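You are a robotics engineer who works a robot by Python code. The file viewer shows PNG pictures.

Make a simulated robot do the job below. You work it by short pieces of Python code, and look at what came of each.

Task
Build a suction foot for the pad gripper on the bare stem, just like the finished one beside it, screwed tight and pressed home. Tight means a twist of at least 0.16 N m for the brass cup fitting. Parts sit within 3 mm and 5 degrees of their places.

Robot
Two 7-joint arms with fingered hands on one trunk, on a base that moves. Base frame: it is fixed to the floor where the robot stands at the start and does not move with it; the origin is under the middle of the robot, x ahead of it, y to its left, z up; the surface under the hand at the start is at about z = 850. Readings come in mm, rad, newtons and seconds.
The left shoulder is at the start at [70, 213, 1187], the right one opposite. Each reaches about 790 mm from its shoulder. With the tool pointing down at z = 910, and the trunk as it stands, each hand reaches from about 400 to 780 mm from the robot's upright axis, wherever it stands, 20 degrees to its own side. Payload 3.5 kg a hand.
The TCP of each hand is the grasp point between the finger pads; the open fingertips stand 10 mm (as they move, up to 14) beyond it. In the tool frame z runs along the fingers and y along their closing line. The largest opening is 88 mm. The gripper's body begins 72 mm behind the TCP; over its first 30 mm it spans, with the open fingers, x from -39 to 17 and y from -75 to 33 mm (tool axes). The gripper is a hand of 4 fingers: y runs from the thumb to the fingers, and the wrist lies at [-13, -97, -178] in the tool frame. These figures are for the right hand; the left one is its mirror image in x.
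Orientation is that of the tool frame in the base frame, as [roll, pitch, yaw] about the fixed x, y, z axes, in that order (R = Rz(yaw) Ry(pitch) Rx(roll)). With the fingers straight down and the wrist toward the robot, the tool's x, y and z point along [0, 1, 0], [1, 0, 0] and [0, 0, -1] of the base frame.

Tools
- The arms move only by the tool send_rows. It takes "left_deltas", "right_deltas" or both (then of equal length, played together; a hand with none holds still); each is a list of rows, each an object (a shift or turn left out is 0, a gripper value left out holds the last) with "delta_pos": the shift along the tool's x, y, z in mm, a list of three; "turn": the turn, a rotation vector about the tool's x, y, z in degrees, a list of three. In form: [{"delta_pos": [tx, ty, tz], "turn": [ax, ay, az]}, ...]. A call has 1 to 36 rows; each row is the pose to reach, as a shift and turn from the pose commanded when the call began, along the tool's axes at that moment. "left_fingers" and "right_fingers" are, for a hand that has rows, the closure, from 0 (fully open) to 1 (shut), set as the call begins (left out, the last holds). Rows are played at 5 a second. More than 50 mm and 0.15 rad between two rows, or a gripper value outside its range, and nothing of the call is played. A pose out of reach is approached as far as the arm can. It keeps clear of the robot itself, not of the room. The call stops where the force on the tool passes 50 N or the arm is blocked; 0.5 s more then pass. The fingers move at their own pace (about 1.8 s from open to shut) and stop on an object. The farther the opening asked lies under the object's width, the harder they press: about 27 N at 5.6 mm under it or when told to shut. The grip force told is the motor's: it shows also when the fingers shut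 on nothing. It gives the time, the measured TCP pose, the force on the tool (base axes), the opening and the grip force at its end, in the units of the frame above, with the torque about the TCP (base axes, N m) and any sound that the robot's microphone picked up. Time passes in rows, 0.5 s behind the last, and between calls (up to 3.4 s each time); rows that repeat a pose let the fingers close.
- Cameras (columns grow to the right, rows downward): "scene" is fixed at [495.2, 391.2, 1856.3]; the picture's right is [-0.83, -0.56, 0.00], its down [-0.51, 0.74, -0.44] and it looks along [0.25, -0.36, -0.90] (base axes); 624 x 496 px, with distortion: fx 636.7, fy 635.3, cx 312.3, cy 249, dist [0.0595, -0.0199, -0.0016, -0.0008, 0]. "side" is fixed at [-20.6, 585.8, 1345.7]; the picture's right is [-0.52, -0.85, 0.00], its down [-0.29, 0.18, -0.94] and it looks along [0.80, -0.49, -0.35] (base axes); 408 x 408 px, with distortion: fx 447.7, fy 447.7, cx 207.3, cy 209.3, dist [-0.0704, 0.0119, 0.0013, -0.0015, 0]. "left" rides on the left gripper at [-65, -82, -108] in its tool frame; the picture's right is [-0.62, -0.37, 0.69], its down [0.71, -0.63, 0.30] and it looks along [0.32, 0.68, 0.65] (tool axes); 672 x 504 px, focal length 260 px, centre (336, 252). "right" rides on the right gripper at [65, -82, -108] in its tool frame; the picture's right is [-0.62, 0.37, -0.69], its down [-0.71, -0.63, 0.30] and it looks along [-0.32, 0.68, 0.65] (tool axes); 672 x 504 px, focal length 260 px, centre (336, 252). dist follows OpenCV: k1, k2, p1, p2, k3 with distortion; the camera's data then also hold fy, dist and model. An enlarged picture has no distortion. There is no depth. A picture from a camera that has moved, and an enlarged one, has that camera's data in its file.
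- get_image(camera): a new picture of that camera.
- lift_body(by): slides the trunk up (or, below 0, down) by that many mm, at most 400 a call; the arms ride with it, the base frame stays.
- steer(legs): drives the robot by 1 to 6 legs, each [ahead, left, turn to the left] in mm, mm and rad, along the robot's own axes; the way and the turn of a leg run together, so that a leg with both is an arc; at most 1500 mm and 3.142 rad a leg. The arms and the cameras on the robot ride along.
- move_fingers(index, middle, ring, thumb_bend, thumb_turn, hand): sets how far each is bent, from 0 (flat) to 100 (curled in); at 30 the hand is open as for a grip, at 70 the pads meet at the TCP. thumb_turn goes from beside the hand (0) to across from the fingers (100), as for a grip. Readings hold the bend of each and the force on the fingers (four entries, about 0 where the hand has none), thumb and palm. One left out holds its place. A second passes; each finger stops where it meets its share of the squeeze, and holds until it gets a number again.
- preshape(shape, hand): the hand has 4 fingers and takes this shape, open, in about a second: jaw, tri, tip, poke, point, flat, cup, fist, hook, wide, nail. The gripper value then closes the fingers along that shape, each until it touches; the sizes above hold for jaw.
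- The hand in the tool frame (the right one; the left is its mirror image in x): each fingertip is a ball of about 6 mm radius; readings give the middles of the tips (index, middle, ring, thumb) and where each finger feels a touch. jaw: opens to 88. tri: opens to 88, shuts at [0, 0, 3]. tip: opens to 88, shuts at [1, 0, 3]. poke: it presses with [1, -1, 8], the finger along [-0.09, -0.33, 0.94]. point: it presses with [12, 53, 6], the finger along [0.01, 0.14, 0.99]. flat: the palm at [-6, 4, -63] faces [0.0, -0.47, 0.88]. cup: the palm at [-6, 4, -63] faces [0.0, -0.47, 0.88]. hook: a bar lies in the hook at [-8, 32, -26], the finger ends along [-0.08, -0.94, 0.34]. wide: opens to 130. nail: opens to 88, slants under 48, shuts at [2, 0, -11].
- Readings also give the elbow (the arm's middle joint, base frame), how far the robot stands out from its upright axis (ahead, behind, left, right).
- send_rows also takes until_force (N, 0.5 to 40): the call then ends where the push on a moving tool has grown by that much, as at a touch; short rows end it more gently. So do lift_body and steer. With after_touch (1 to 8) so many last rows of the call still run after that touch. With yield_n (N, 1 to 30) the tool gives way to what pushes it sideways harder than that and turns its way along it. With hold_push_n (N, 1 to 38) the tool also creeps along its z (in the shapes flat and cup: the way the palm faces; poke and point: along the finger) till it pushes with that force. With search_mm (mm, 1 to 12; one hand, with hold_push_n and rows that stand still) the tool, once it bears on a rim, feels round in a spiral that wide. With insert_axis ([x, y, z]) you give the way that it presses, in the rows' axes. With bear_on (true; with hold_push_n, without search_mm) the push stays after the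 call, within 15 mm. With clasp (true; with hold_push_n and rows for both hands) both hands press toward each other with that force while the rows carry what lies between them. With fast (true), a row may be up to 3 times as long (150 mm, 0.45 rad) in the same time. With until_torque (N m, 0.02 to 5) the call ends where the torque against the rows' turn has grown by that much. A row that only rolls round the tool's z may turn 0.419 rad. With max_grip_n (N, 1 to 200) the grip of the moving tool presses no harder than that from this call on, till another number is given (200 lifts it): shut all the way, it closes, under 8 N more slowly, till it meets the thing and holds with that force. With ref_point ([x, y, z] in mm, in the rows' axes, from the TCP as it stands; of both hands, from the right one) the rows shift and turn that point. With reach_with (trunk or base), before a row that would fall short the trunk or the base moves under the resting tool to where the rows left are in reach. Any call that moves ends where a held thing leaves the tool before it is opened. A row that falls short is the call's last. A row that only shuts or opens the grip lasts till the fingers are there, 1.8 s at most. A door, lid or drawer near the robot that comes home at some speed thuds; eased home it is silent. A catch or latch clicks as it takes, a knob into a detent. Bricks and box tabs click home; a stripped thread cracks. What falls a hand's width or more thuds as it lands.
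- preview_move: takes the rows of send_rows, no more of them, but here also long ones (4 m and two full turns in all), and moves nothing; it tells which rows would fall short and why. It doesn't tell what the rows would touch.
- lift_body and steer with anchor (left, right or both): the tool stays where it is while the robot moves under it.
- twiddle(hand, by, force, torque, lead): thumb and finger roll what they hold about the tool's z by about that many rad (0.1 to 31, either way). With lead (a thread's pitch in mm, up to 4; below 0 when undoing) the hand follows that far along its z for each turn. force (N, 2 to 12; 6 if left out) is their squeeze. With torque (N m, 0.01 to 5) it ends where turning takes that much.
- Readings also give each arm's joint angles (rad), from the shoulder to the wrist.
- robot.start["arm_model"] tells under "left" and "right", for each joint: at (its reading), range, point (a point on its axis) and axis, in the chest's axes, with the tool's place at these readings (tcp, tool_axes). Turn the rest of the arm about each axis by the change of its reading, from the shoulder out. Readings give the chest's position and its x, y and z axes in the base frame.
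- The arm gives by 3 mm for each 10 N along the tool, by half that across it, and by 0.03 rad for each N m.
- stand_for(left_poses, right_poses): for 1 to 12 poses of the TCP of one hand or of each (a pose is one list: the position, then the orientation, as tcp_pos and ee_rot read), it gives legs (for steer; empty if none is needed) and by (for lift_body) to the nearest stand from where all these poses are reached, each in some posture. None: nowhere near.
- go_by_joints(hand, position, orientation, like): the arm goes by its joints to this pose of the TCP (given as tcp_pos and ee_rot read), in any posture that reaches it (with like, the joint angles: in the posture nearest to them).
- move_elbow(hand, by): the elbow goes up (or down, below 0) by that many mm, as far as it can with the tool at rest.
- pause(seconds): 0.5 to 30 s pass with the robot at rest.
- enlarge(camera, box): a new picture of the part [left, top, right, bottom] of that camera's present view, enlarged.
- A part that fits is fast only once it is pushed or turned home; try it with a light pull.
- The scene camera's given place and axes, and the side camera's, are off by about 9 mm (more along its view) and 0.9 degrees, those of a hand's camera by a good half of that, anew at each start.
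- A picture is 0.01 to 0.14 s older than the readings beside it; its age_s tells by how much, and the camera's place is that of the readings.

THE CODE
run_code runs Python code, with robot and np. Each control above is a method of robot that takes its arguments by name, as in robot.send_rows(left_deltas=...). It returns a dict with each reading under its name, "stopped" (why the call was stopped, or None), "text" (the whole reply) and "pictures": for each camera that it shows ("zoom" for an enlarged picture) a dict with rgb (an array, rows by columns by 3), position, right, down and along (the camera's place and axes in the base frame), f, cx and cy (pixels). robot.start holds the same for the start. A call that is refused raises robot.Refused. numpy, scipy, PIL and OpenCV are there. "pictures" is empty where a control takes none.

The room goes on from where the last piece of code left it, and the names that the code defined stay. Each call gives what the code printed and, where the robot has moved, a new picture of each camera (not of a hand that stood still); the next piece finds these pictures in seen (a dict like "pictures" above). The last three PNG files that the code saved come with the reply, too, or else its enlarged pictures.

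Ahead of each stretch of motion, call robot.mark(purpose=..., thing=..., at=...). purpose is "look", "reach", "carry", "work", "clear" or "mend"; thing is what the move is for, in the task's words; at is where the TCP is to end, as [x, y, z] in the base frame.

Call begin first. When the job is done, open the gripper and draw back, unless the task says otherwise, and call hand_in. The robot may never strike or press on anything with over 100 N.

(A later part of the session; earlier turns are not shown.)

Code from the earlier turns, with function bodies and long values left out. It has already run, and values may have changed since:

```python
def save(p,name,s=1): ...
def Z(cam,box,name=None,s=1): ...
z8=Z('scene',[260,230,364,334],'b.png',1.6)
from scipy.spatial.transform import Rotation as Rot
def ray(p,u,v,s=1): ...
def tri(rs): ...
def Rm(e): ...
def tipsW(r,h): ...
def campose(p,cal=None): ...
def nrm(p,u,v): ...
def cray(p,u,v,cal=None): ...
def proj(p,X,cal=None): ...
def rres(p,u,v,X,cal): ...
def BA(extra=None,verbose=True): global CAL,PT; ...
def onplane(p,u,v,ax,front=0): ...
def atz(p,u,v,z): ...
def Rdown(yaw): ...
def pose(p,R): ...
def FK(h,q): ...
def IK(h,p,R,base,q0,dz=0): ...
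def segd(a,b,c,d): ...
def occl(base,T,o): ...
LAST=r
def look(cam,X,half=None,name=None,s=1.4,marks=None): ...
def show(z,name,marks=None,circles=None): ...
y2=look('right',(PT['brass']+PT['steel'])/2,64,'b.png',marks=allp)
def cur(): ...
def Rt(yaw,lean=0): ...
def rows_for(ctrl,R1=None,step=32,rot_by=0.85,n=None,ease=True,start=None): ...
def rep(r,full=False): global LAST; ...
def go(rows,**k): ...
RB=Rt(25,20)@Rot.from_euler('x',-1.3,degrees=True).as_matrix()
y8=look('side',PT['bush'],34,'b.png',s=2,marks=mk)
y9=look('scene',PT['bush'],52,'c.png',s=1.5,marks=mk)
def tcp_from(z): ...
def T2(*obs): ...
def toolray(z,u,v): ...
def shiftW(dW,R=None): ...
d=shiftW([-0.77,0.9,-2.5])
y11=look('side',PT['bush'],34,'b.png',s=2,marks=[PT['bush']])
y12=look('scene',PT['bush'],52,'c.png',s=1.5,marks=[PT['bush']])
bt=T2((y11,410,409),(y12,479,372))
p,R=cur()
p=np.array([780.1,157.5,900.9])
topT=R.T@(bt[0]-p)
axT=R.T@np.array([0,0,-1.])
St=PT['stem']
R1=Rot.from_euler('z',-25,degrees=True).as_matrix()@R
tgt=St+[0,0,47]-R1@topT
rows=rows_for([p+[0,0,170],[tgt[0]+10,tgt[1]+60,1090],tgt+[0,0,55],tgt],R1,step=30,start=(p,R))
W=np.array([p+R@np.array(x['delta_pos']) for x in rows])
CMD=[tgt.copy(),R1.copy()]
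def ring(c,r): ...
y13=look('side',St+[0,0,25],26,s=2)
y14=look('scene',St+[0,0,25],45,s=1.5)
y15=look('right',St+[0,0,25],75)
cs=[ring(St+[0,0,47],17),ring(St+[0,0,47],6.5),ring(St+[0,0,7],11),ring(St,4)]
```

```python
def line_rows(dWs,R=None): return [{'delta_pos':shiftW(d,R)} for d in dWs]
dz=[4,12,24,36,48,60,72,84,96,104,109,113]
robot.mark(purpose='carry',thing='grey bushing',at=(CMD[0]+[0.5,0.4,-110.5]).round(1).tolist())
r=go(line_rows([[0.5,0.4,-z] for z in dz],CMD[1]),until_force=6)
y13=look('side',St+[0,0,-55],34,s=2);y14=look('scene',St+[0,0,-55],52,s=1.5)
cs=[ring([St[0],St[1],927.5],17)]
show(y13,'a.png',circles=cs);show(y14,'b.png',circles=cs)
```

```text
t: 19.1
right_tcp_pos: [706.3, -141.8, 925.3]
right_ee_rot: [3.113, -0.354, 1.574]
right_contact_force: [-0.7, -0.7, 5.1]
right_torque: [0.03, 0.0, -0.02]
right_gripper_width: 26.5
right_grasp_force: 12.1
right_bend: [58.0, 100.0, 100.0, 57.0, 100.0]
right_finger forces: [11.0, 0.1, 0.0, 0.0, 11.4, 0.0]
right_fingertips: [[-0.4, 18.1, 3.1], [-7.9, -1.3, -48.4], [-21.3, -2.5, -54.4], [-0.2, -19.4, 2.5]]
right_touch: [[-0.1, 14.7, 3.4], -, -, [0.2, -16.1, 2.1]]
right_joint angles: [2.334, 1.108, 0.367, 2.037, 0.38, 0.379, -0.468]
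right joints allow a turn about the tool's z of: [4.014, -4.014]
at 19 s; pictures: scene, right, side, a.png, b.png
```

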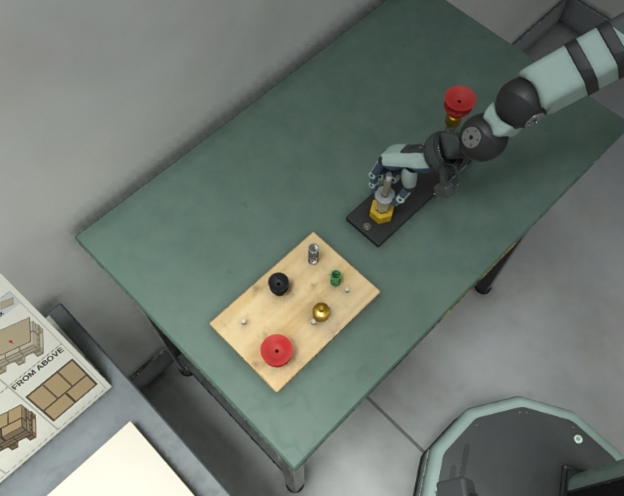

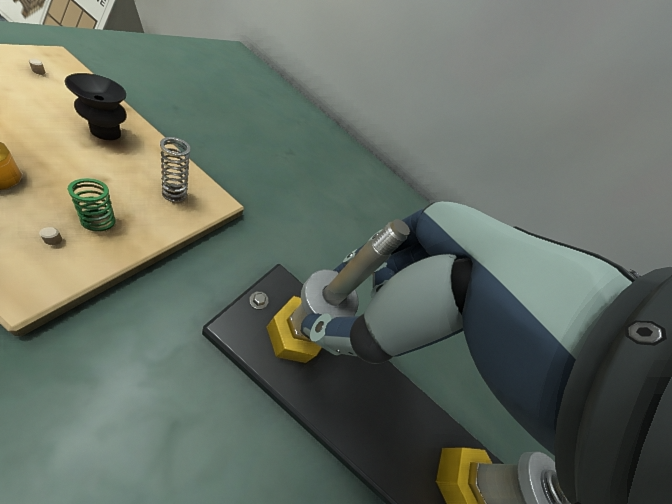

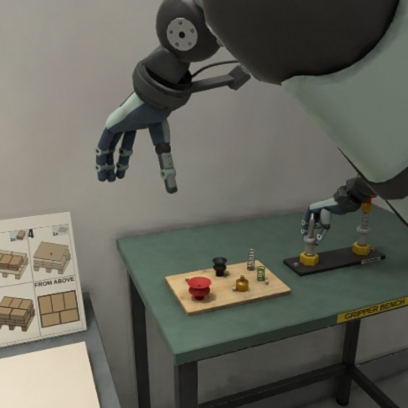

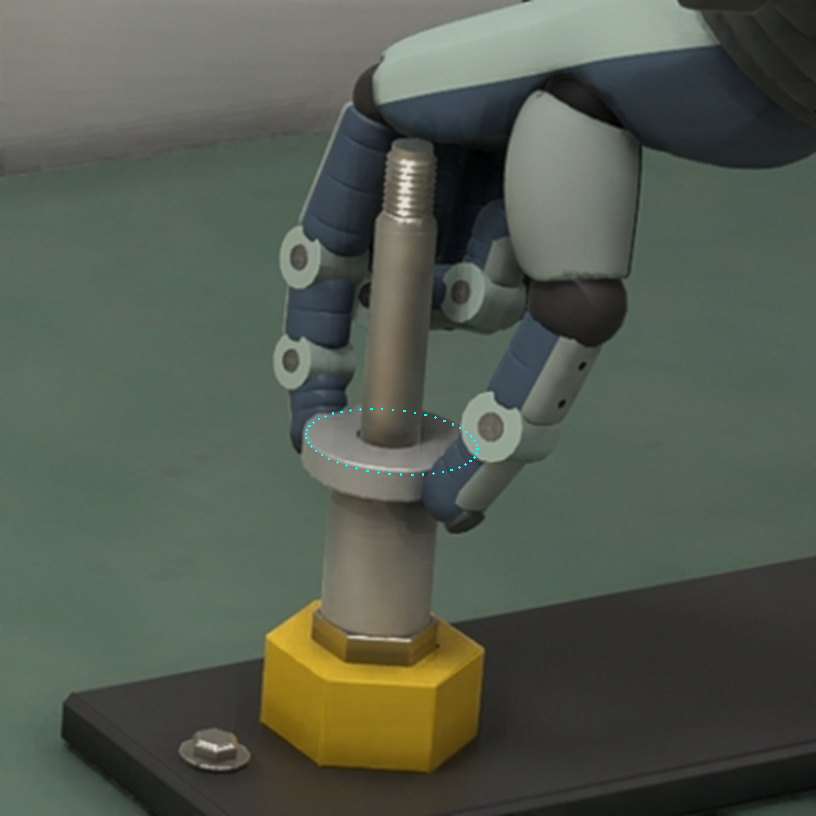

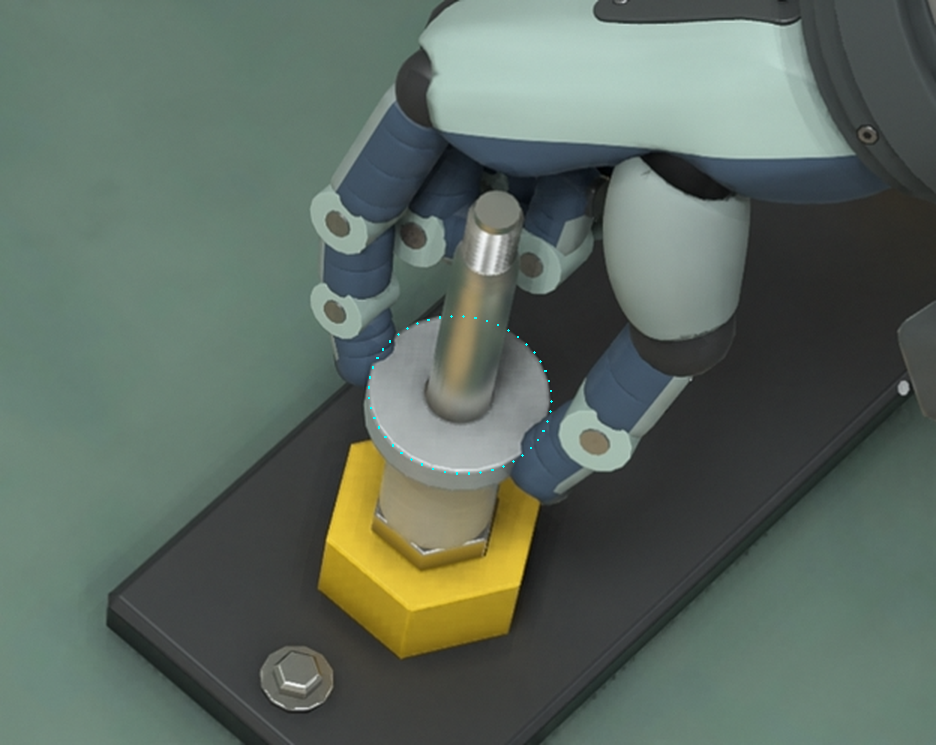

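```python
CMD[0]=CMD[0]+[0.5,0.4,-113]
def mv(ctrl,R1=None,pre=0,**k):
    kw={a:k.pop(a) for a in list(k) if a in('step','rot_by','n','ease')}
    R1=CMD[1] if R1 is None else R1
    rows=[{'delta_pos':[0,0,0]}]*pre+rows_for(ctrl,R1,start=(CMD[0],CMD[1]),**kw)
    if k.pop('dry',False):
        print(np.array([CMD[0]+CMD[1]@np.array(x['delta_pos']) for x in rows]).round());print(robot.preview_move(right_deltas=rows)['text']);return
    r=go(rows,**k);CMD[0]=np.array(ctrl[-1],float);CMD[1]=R1.copy();print('cmd',CMD[0]);return r
pc=np.array([1.0,-1.3,1.8])
Sp=PT['steel'];tgtS=Sp+[0,0,-11]-CMD[1]@pc
hov=tgtS+[0,0,14]
c0=CMD[0]
ctrl=[c0+[0,0,130],c0+[0,0,170],[hov[0],hov[1],1040],hov+[0,0,60],hov]
mv(ctrl,pre=1,step=28,dry=True)
```

```text
[[ 707. -144.  923.]
 [ 707. -144.  935.]
 [ 707. -143.  955.]
 [ 708. -142.  983.]
 [ 710. -136. 1015.]
 [ 716. -115. 1042.]
 [ 727.  -80. 1044.]
 [ 737.  -48. 1027.]
 [ 745.  -23. 1002.]
 [ 750.   -8.  974.]
 [ 752.   -1.  947.]
 [ 752.    0.  927.]
 [ 752.    0.  915.]]
every row is in reach
right fingertips at the last pose, as now bent (base frame): [[769.0, 1.0, 913.0], [748.0, -23.0, 959.0], [747.0, -38.0, 959.0], [731.0, 1.0, 913.0]]
at 19 s; pictures: scene, side
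```

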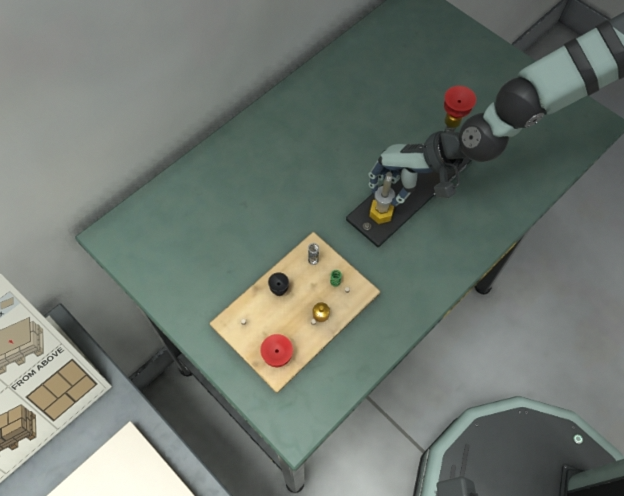

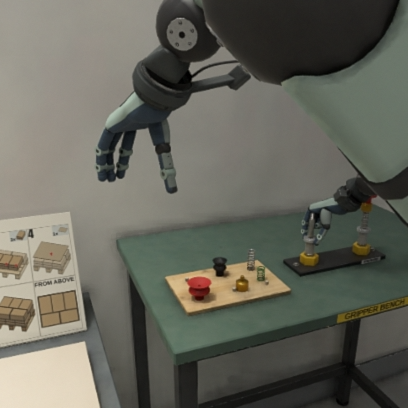

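```python
robot.mark(purpose='clear',thing='grey bushing',at=(CMD[0]+[0,0,2]).round(1).tolist())
r=robot.send_rows(right_deltas=line_rows([[0,0,2]],CMD[1]),right_fingers=0.45);LAST=r;CMD[0]=CMD[0]+[0,0,2];print(r['right_gripper_width'],r['right_contact_force'],r['stopped'])
robot.mark(purpose='reach',thing='steel spring',at=hov.round(1).tolist())
r=mv(ctrl,step=28)
def tipsC(): return CMD[0]+np.array(LAST['right_fingertips'])@CMD[1].T
T=tipsC();mk=[Sp,T[0],T[3]];print(T[[0,3]])
y16=look('side',Sp,34,'a.png',s=2,marks=mk);y17=look('scene',Sp,52,'b.png',s=1.5,marks=mk);y18=look('right',Sp,75,'c.png')
for z in (y16,y17): print(proj(z,np.array(mk)).round().tolist())
```

```text
28.0 [0.4, -0.3, 0.5] None
t: 22.8
right_tcp_pos: [750.3, -0.1, 912.7]
right_ee_rot: [3.116, -0.351, 1.574]
right_contact_force: [0.9, -0.4, -0.5]
right_torque: [0.04, -0.01, 0.03]
right_gripper_width: 48.1
right_grasp_force: 0.1
right_bend: [48.0, 93.0, 95.0, 48.0, 100.0]
right_finger forces: [0.1, 0.0, 0.0, 0.1, 0.0, 0.0]
right_fingertips: [[0.4, 29.7, 3.7], [-6.4, -3.8, -40.2], [-21.4, -5.3, -47.1], [-0.2, -31.8, 1.0]]
right_joint angles: [2.03, 0.569, 0.606, 1.759, 0.424, 0.384, -0.049]
right joints allow a turn about the tool's z of: [1.571, -2.443]
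cmd [752.14   0.15 914.85]
[[781.91   1.61 912.08]
 [720.37   0.5  913.22]]
[[409.0, 405.0], [317.0, 342.0], [511.0, 448.0]]
[[472.0, 372.0], [333.0, 280.0], [614.0, 448.0]]
at 23 s; pictures: scene, right, side, a.png, b.png, c.png
```

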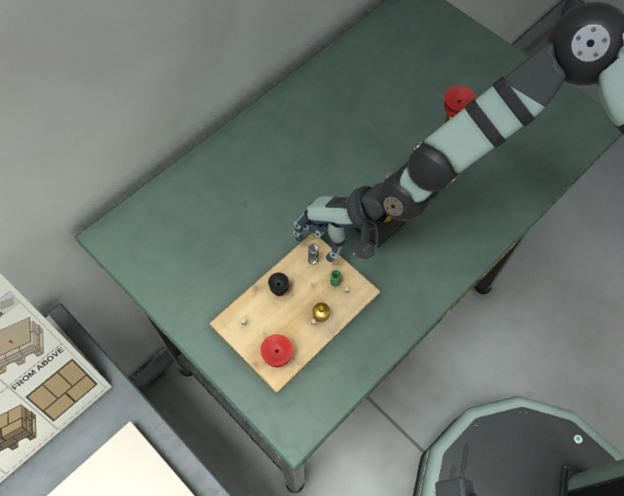

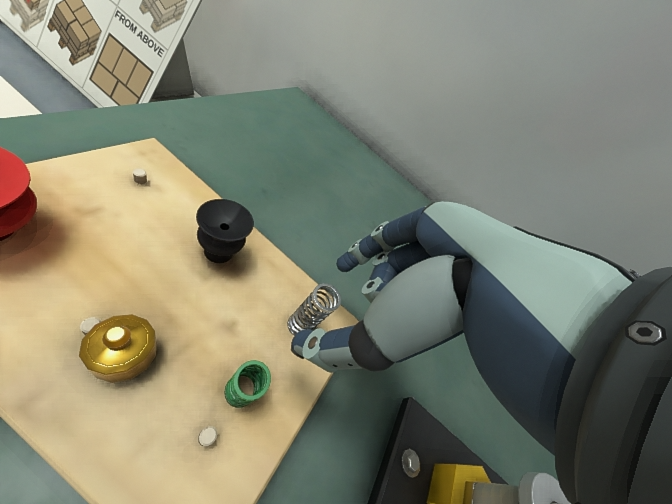

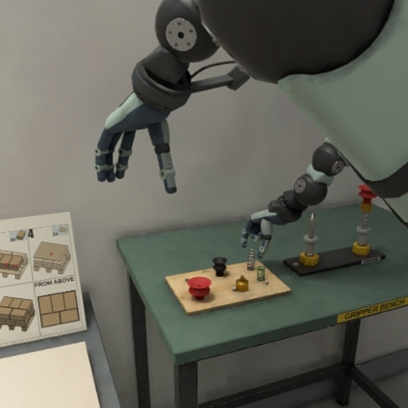

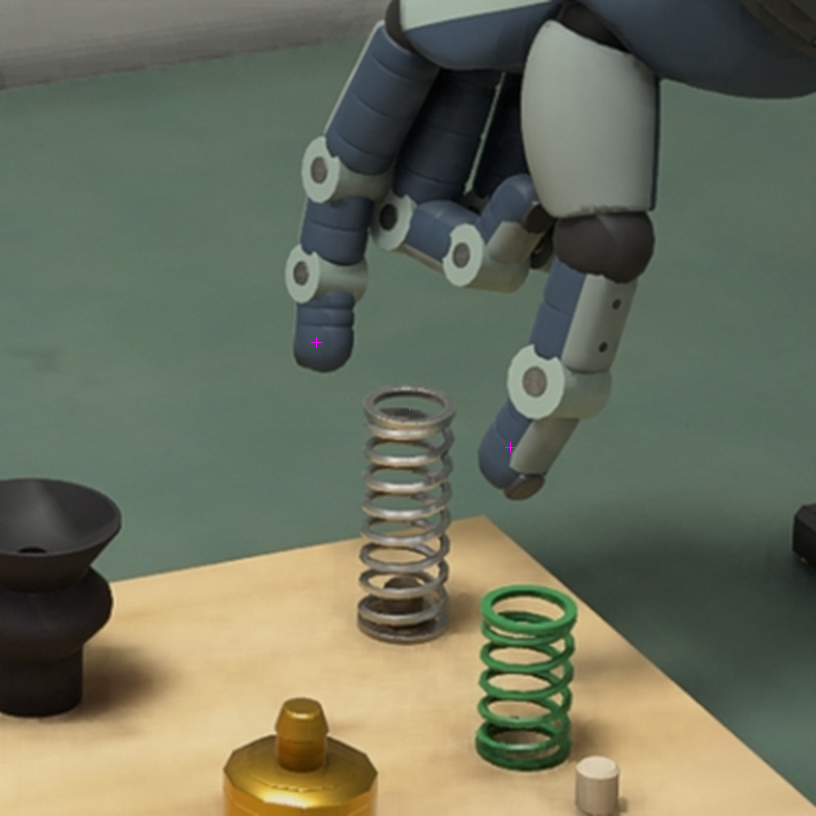

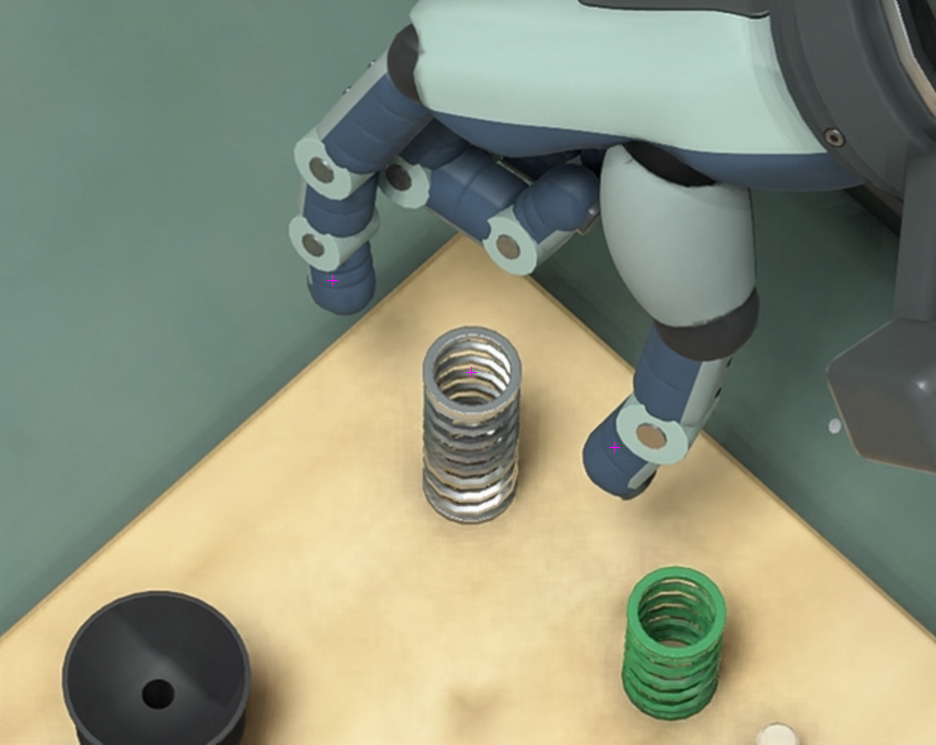

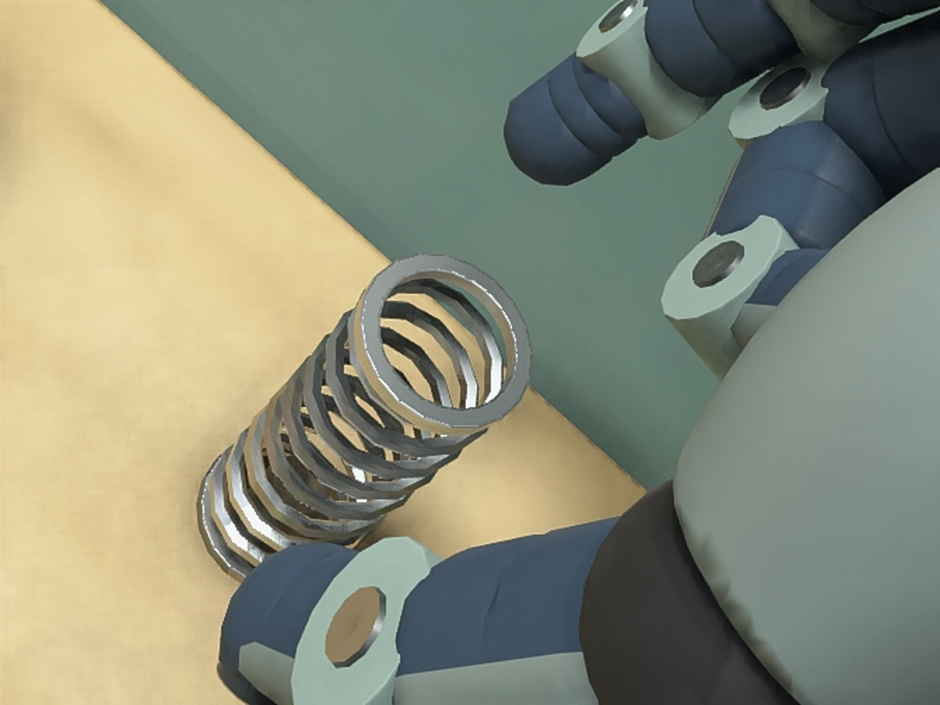

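```python
ti=T2((y16,323,342),(y17,342,282));tt=T2((y16,510,456),(y17,617,461));sp=T2((y16,410,405),(y17,473,371))
print(ti,tt,sp);mid=(ti[0]+tt[0])/2
d=sp[0]+[0,0,-11]-mid;print(d)
z=look('side',St+[0,0,-55],34,s=2);show(z,'a.png',circles=[ring([St[0],St[1],927.5],17)])
```

```text
(array([780.19,   1.22, 912.7 ]), [0.0, 0.0]) (array([718.64,   2.06, 912.57]), [0.1, 0.1]) (array([750.85,   1.43, 910.46]), [0.1, 0.1])
[  1.43  -0.21 -13.18]
at 23 s; pictures: a.png
```

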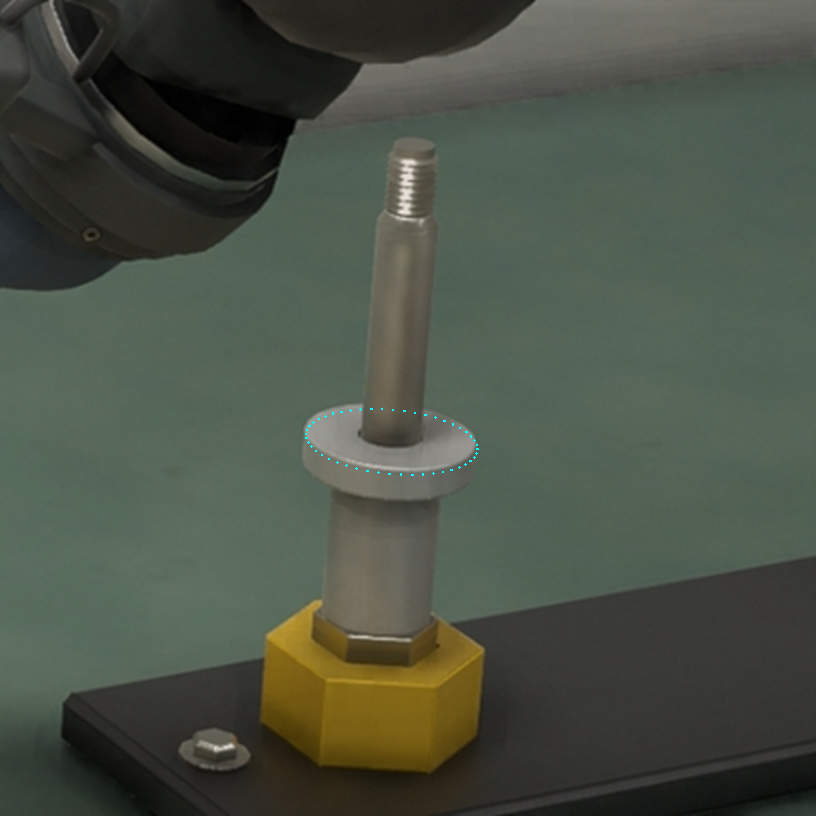

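```python
t=CMD[0]+[1.3,-0.2,-13.2]
robot.mark(purpose='reach',thing='steel spring',at=t.round(1).tolist())
r=mv([t],n=2,right_fingers=0.58)
r=go([{'delta_pos':[0,0,0]}],right_fingers=1.0,max_grip_n=7)
y16=look('side',Sp,34,'a.png',s=2,marks=[Sp]);y17=look('scene',Sp,52,'b.png',s=1.5,marks=[Sp]);y18=look('right',Sp,75,'c.png')
```

```text
t: 23.5
right_tcp_pos: [752.8, -0.0, 901.9]
right_ee_rot: [3.116, -0.351, 1.574]
right_contact_force: [-0.2, -0.4, -0.6]
right_torque: [0.02, -0.01, 0.03]
right_gripper_width: 36.7
right_grasp_force: 0.0
right_bend: [53.0, 93.0, 95.0, 52.0, 100.0]
right_finger forces: [0.0, 0.0, 0.0, 0.0, 0.0, 0.0]
right_fingertips: [[0.0, 23.7, 3.8], [-6.4, -3.8, -40.2], [-21.4, -5.3, -47.1], [-0.8, -24.6, 3.5]]
right_joint angles: [1.993, 0.56, 0.599, 1.733, 0.394, 0.393, -0.061]
right joints allow a turn about the tool's z of: [1.571, -2.443]
cmd [753.44  -0.05 901.65]
t: 25.2
right_tcp_pos: [752.6, -0.1, 902.1]
right_ee_rot: [3.116, -0.351, 1.574]
right_contact_force: [0.0, -0.3, -0.2]
right_mean force: [0.11, 0.04, 0.07]
right_torque: [0.01, -0.04, -0.01]
right_gripper_width: 12.2
right_grasp_force: 7.1
right_bend: [66.0, 96.0, 98.0, 62.0, 100.0]
right_finger forces: [6.7, 0.0, 0.1, 0.0, 6.5, 0.1]
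right_fingertips: [[0.7, 9.7, 3.2], [-7.1, -2.9, -44.2], [-21.2, -5.5, -50.5], [0.2, -15.0, 2.2]]
right_touch: [[0.1, 5.2, 3.1], -, -, [1.2, -10.7, 3.1]]
right_joint angles: [1.993, 0.56, 0.599, 1.733, 0.394, 0.394, -0.061]
right joints allow a turn about the tool's z of: [1.571, -2.443]
at 25 s; pictures: scene, right, side, a.png, b.png, c.png
```

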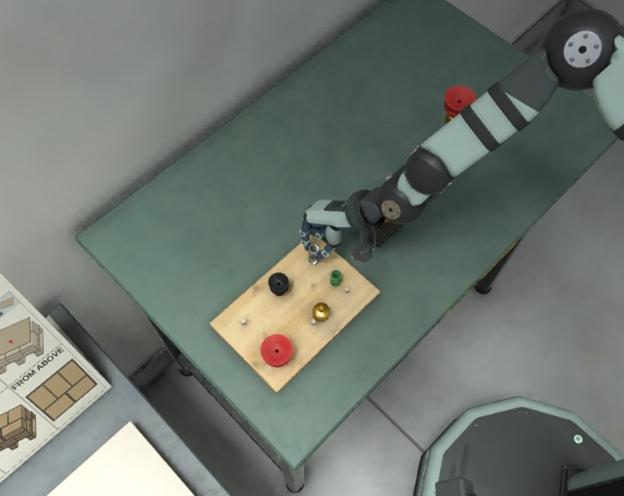

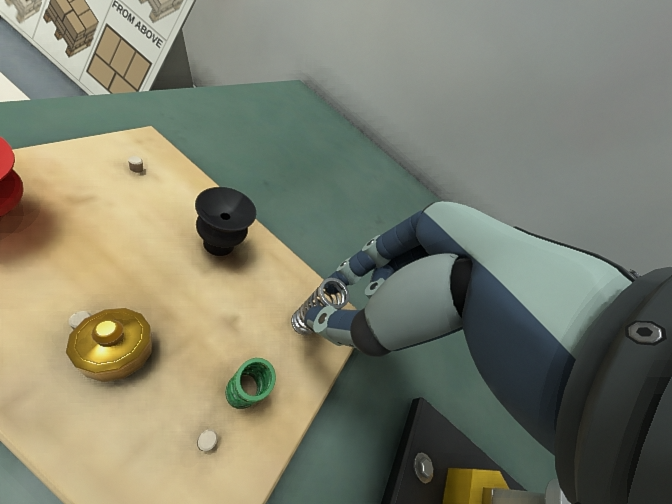

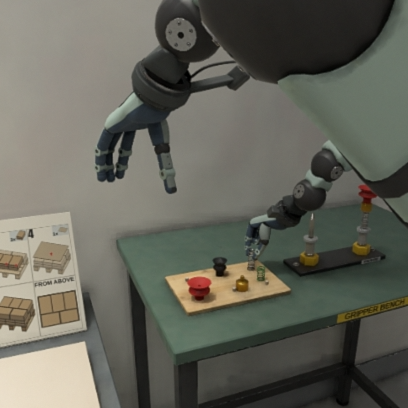

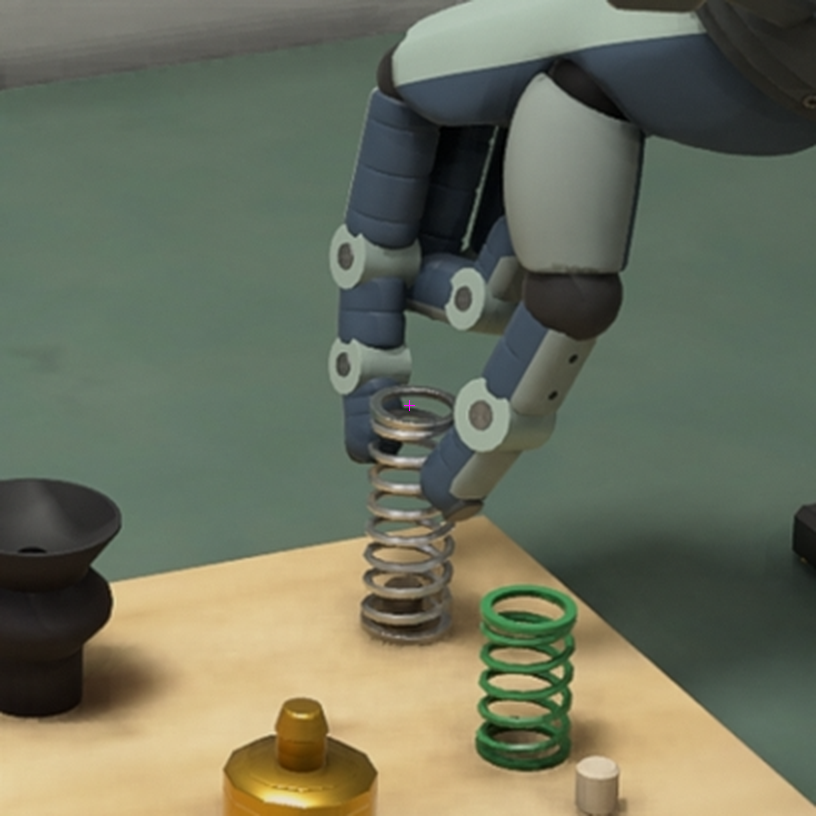

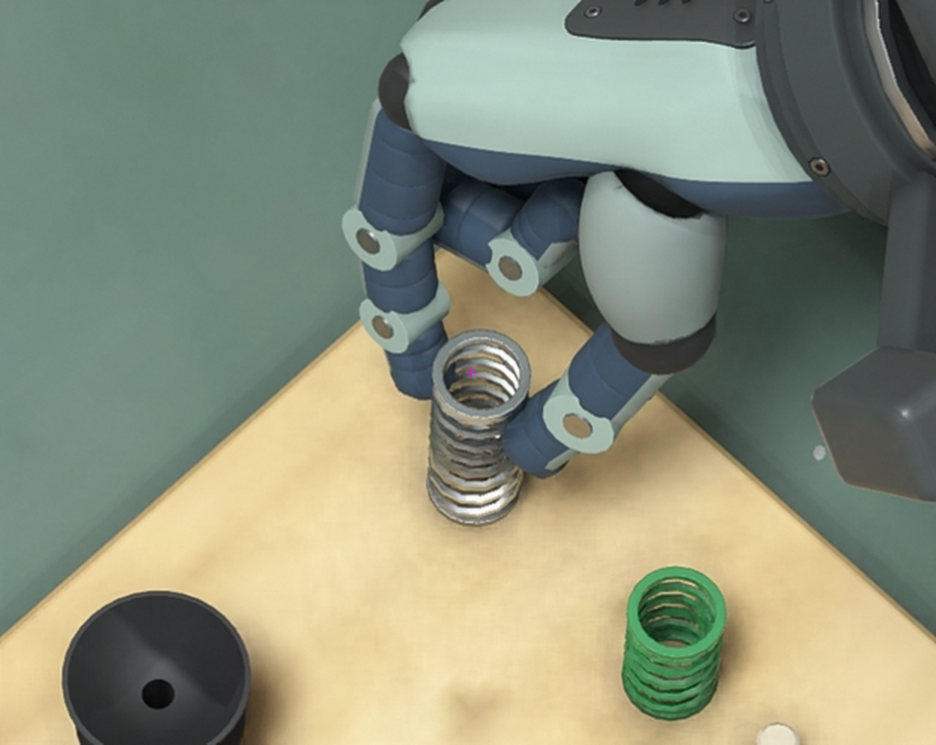

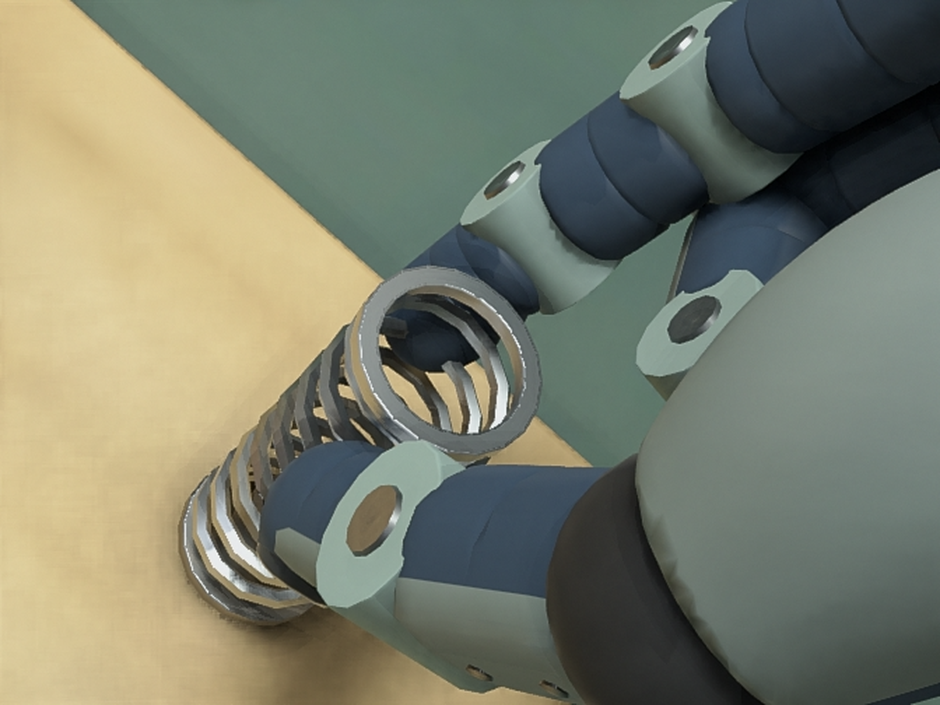

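```python
sp=T2((y16,415,405),(y17,481,374));print(sp)
off=sp[0]-CMD[0];print(off)
tgt=St+[0,0,48+6]-off+[0.3,0,0]
c0=CMD[0]
ctrl=[c0+[0,0,110],c0+[0,0,160],[tgt[0]+5,tgt[1]+20,1085],tgt+[0,0,45],tgt]
robot.mark(purpose='carry',thing='steel spring',at=tgt.round(1).tolist())
W=np.array([CMD[0]+CMD[1]@np.array(x['delta_pos']) for x in rows_for(ctrl,CMD[1],start=tuple(CMD),step=22)]);print(W.round())
r=mv(ctrl,step=22)
y19=look('side',St+[0,0,25],26,s=2);y20=look('scene',St+[0,0,25],45,s=1.5);y21=look('right',St+[0,0,25],75)
cs=[ring(St+[0,0,54],9),ring(St+[0,0,6],9),ring(St,4)]
show(y19,'a.png',circles=cs);show(y20,'b.png',circles=cs);show(y21,'c.png')
```

```text
(array([749.16,   1.42, 911.14]), [0.1, 0.1])
[-4.28  1.47  9.49]
[[ 753.   -0.  910.]
 [ 753.   -0.  924.]
 [ 753.   -1.  943.]
 [ 753.   -2.  965.]
 [ 751.   -7.  990.]
 [ 748.  -18. 1015.]
 [ 743.  -34. 1037.]
 [ 736.  -56. 1053.]
 [ 729.  -80. 1064.]
 [ 721. -104. 1069.]
 [ 715. -125. 1068.]
 [ 711. -140. 1057.]
 [ 710. -143. 1044.]
 [ 710. -144. 1036.]]
t: 28.5
right_tcp_pos: [707.6, -144.0, 1035.4]
right_ee_rot: [3.116, -0.351, 1.574]
right_contact_force: [0.0, 0.1, 0.3]
right_torque: [0.0, 0.01, 0.01]
right_gripper_width: 12.3
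right_grasp_force: 7.5
right_bend: [66.0, 100.0, 100.0, 62.0, 100.0]
right_finger forces: [6.5, 0.0, 0.0, 0.1, 6.5, 0.1]
right_fingertips: [[0.7, 9.7, 3.2], [-6.9, -2.4, -50.2], [-20.9, -3.9, -55.4], [0.2, -15.0, 2.2]]
right_touch: [[0.4, 5.9, 3.0], -, -, [0.2, -11.4, 2.5]]
right_joint angles: [2.686, 1.107, 0.417, 2.075, 0.717, 0.169, -0.326]
right joints allow a turn about the tool's z of: [4.014, -4.014]
cmd [ 709.54 -143.8  1035.53]
at 28 s; pictures: scene, right, side, a.png, b.png, c.png
```

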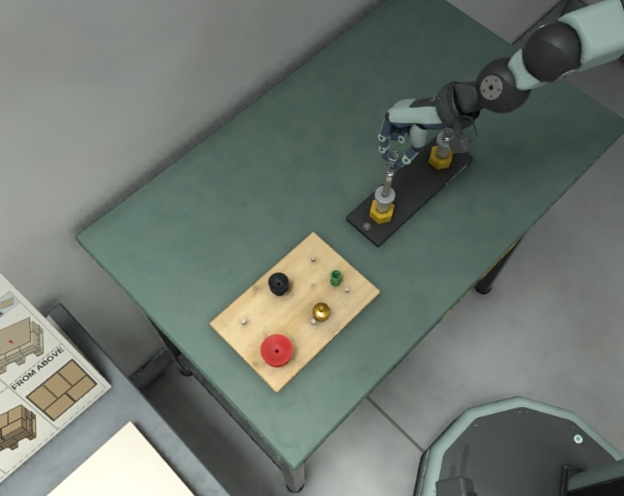

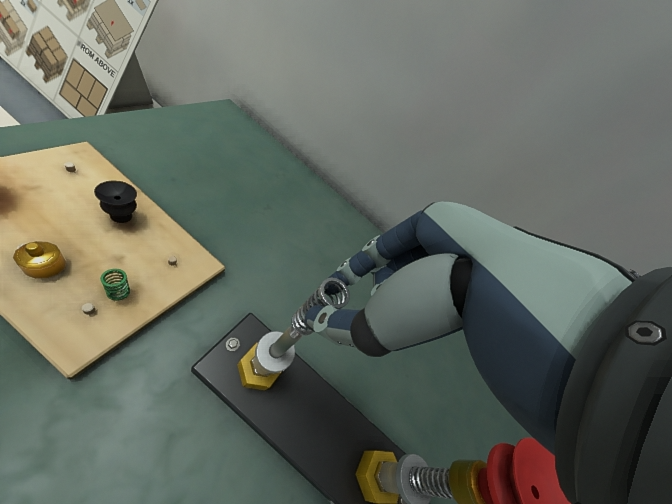

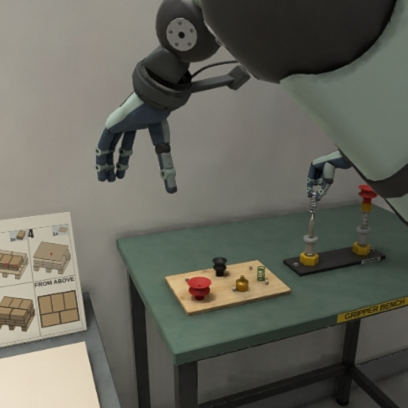

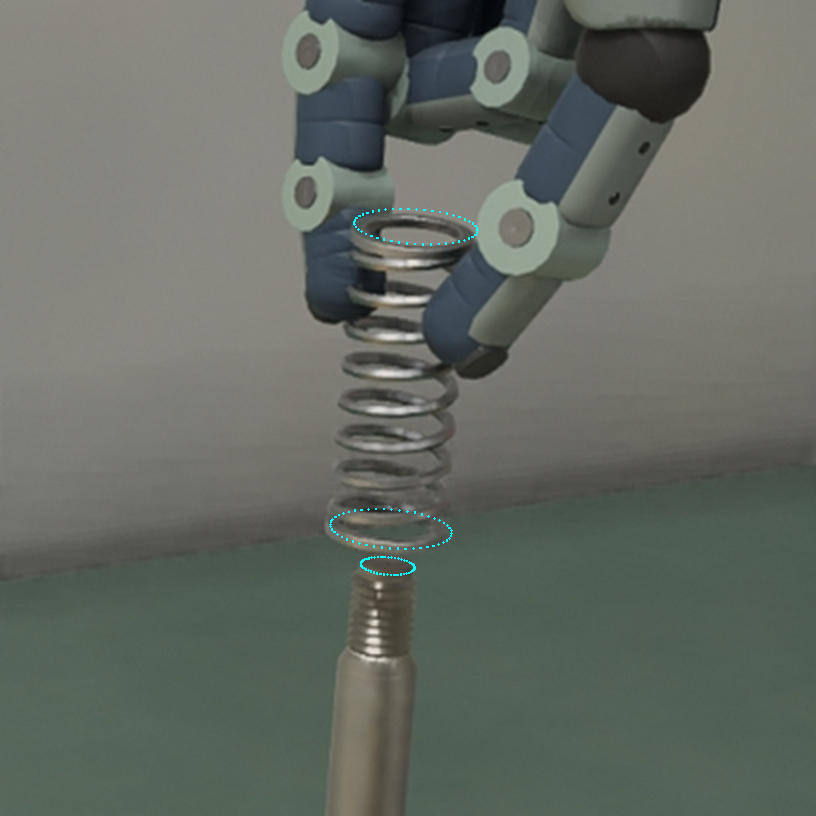

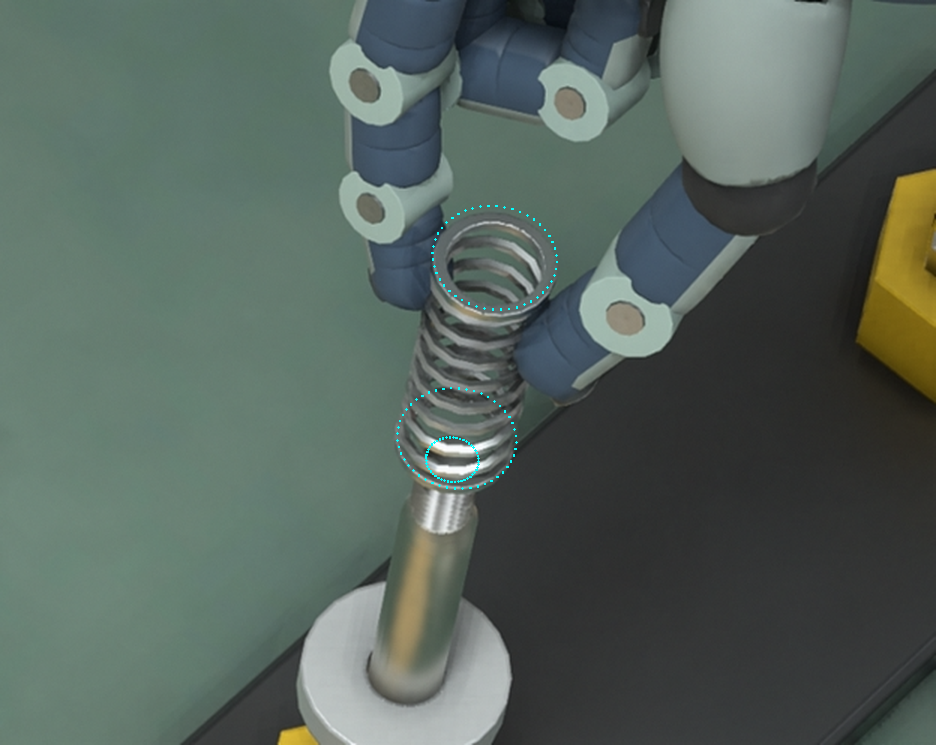

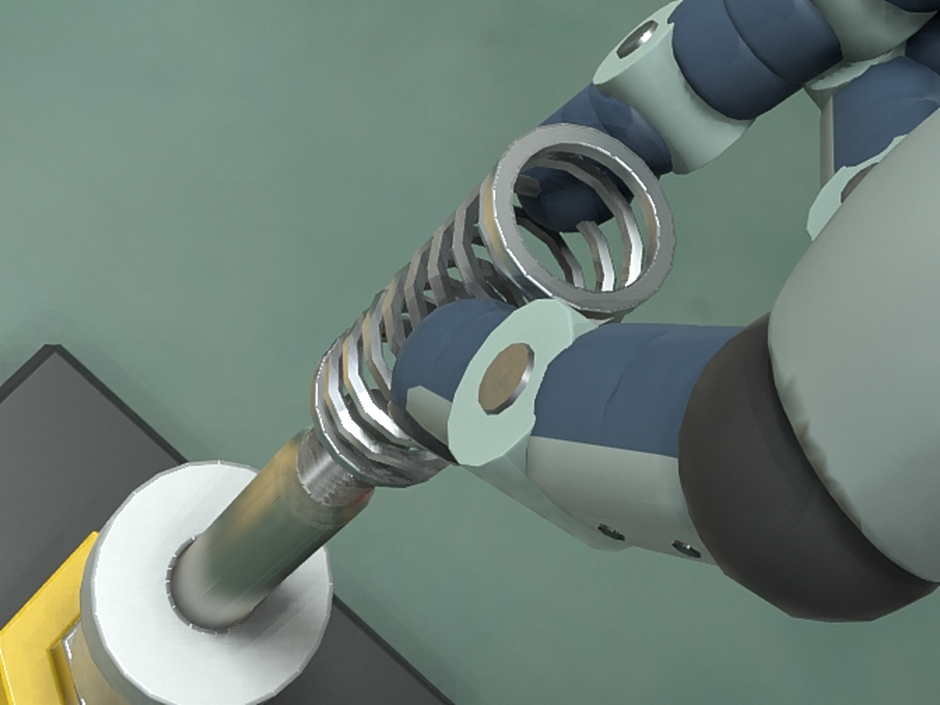

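```python
dz=[4,12,24,36,48,58,66,70.5]
robot.mark(purpose='carry',thing='steel spring',at=(CMD[0]+[0,0,-70.5]).round(1).tolist())
r=go(line_rows([[0,0,-z] for z in dz],CMD[1]),until_force=4)
y19=look('side',St+[0,0,-35],30,s=2);y20=look('scene',St+[0,0,-35],45,s=1.5)
cs=[ring([St[0],St[1],975.5],9),ring([St[0],St[1],927.5],9)]
show(y19,'a.png',circles=cs);show(y20,'b.png',circles=cs)
```

```text
t: 31.7
right_tcp_pos: [709.8, -143.7, 967.2]
right_ee_rot: [3.113, -0.353, 1.576]
right_contact_force: [0.2, -0.1, 1.9]
right_torque: [0.0, 0.01, 0.03]
right_gripper_width: 12.4
right_grasp_force: 6.7
right_bend: [66.0, 100.0, 100.0, 62.0, 100.0]
right_finger forces: [6.8, 0.0, 0.0, 0.0, 7.0, 0.0]
right_fingertips: [[0.7, 9.7, 3.2], [-6.9, -2.4, -50.2], [-20.9, -3.9, -55.4], [1.5, -14.6, 1.7]]
right_touch: [[-0.3, 5.7, 3.0], -, -, [1.2, -11.0, 3.0]]
right_joint angles: [2.478, 1.119, 0.377, 2.061, 0.52, 0.311, -0.414]
right joints allow a turn about the tool's z of: [4.014, -4.014]
at 32 s; pictures: scene, right, side, a.png, b.png
```

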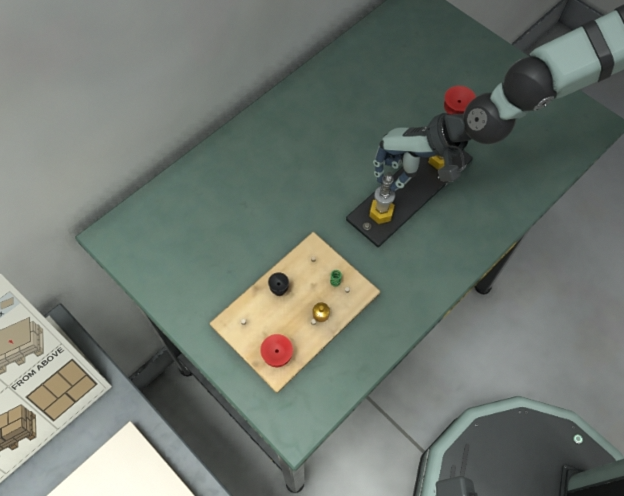

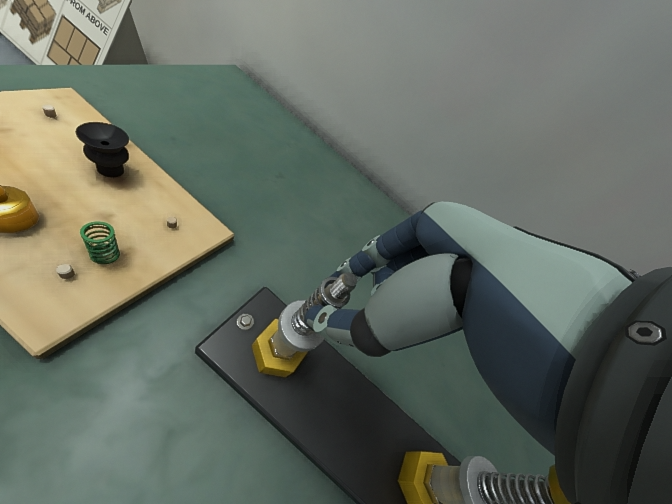

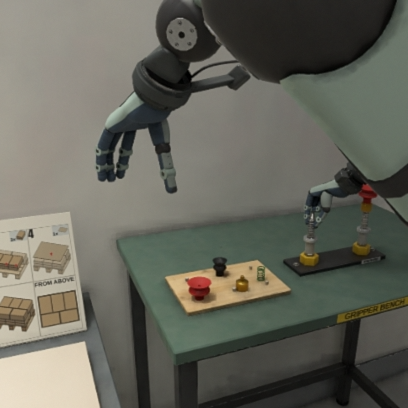

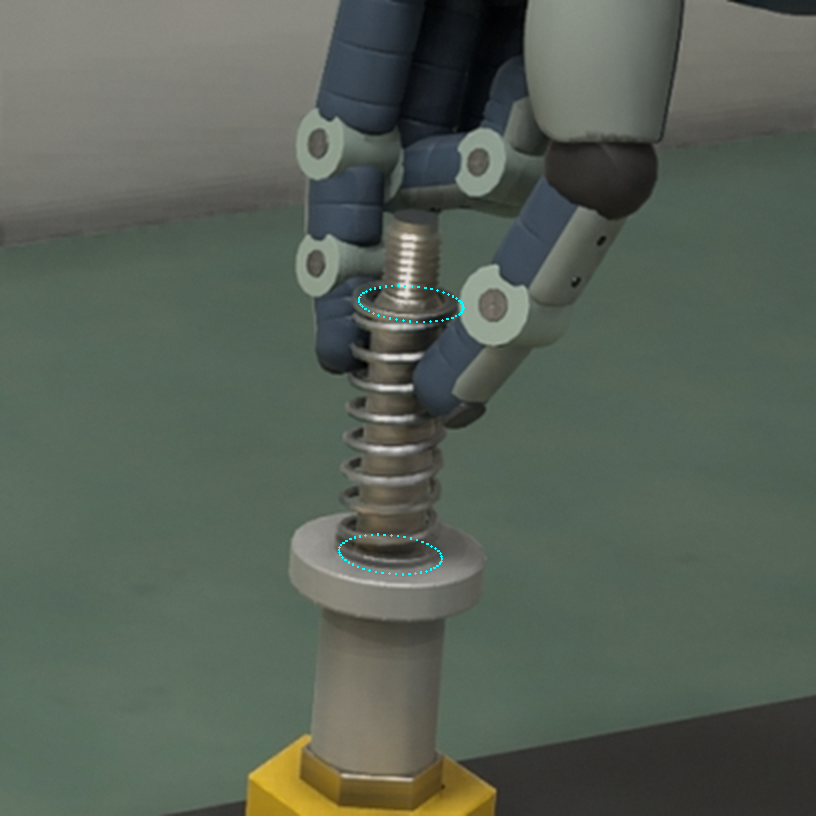

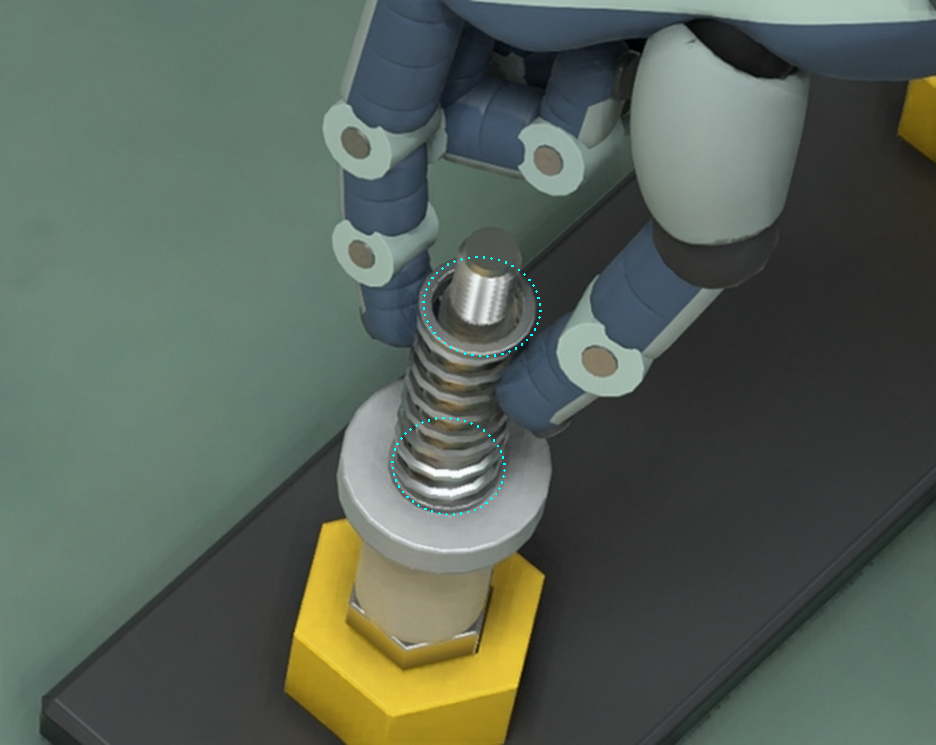

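```python
print(r['stopped'])
CMD[0]=CMD[0]+[0,0,-70.5]
Bz=PT['brass']
for z,pts in [(y2,[(166,215),(206,224),(236,252),(245,292),(232,330),(200,355),(113,363),(76,340),(60,300),(75,262),(120,224)]),(z8,[(504,612),(516,576),(584,555),(617,573),(635,603)])]:
    for u,v in pts:
        X=atz(z,u,v,881.3)-Bz;print(round(np.degrees(np.arctan2(X[1],X[0]))%30,1),round(np.hypot(X[0],X[1]),1),end=' | ')
    print()
X=T2((y19,481,161),(y20,547,160));print(X,CMD[1].T@(X[0]-CMD[0]))
X=T2((y8,430,256),(y9,457,246));print(X,RB.T@(X[0]-np.array([780.5,157.2,904])))
z=look('scene',Bz,26,'a.png',s=1.5,marks=[Bz]);zb=z
```

```text
None
26.7 14.2 | 1.5 14.6 | 2.9 14.3 | 0.5 13.9 | 30.0 14.4 | 3.5 14.4 | 11.5 14.5 | 13.6 14.0 | 11.0 13.3 | 8.7 12.4 | 25.7 13.3 | 
2.8 13.8 | 27.4 14.1 | 21.3 13.8 | 17.3 13.8 | 15.4 14.2 | 
(array([ 704.76, -156.01,  999.65]), [0.2, 0.2]) [  0.45  -4.03 -36.8 ]
(array([787.54, 148.07, 927.9 ]), [0.1, 0.1]) [ -2.4    3.12 -26.24]
at 32 s; pictures: a.png
```

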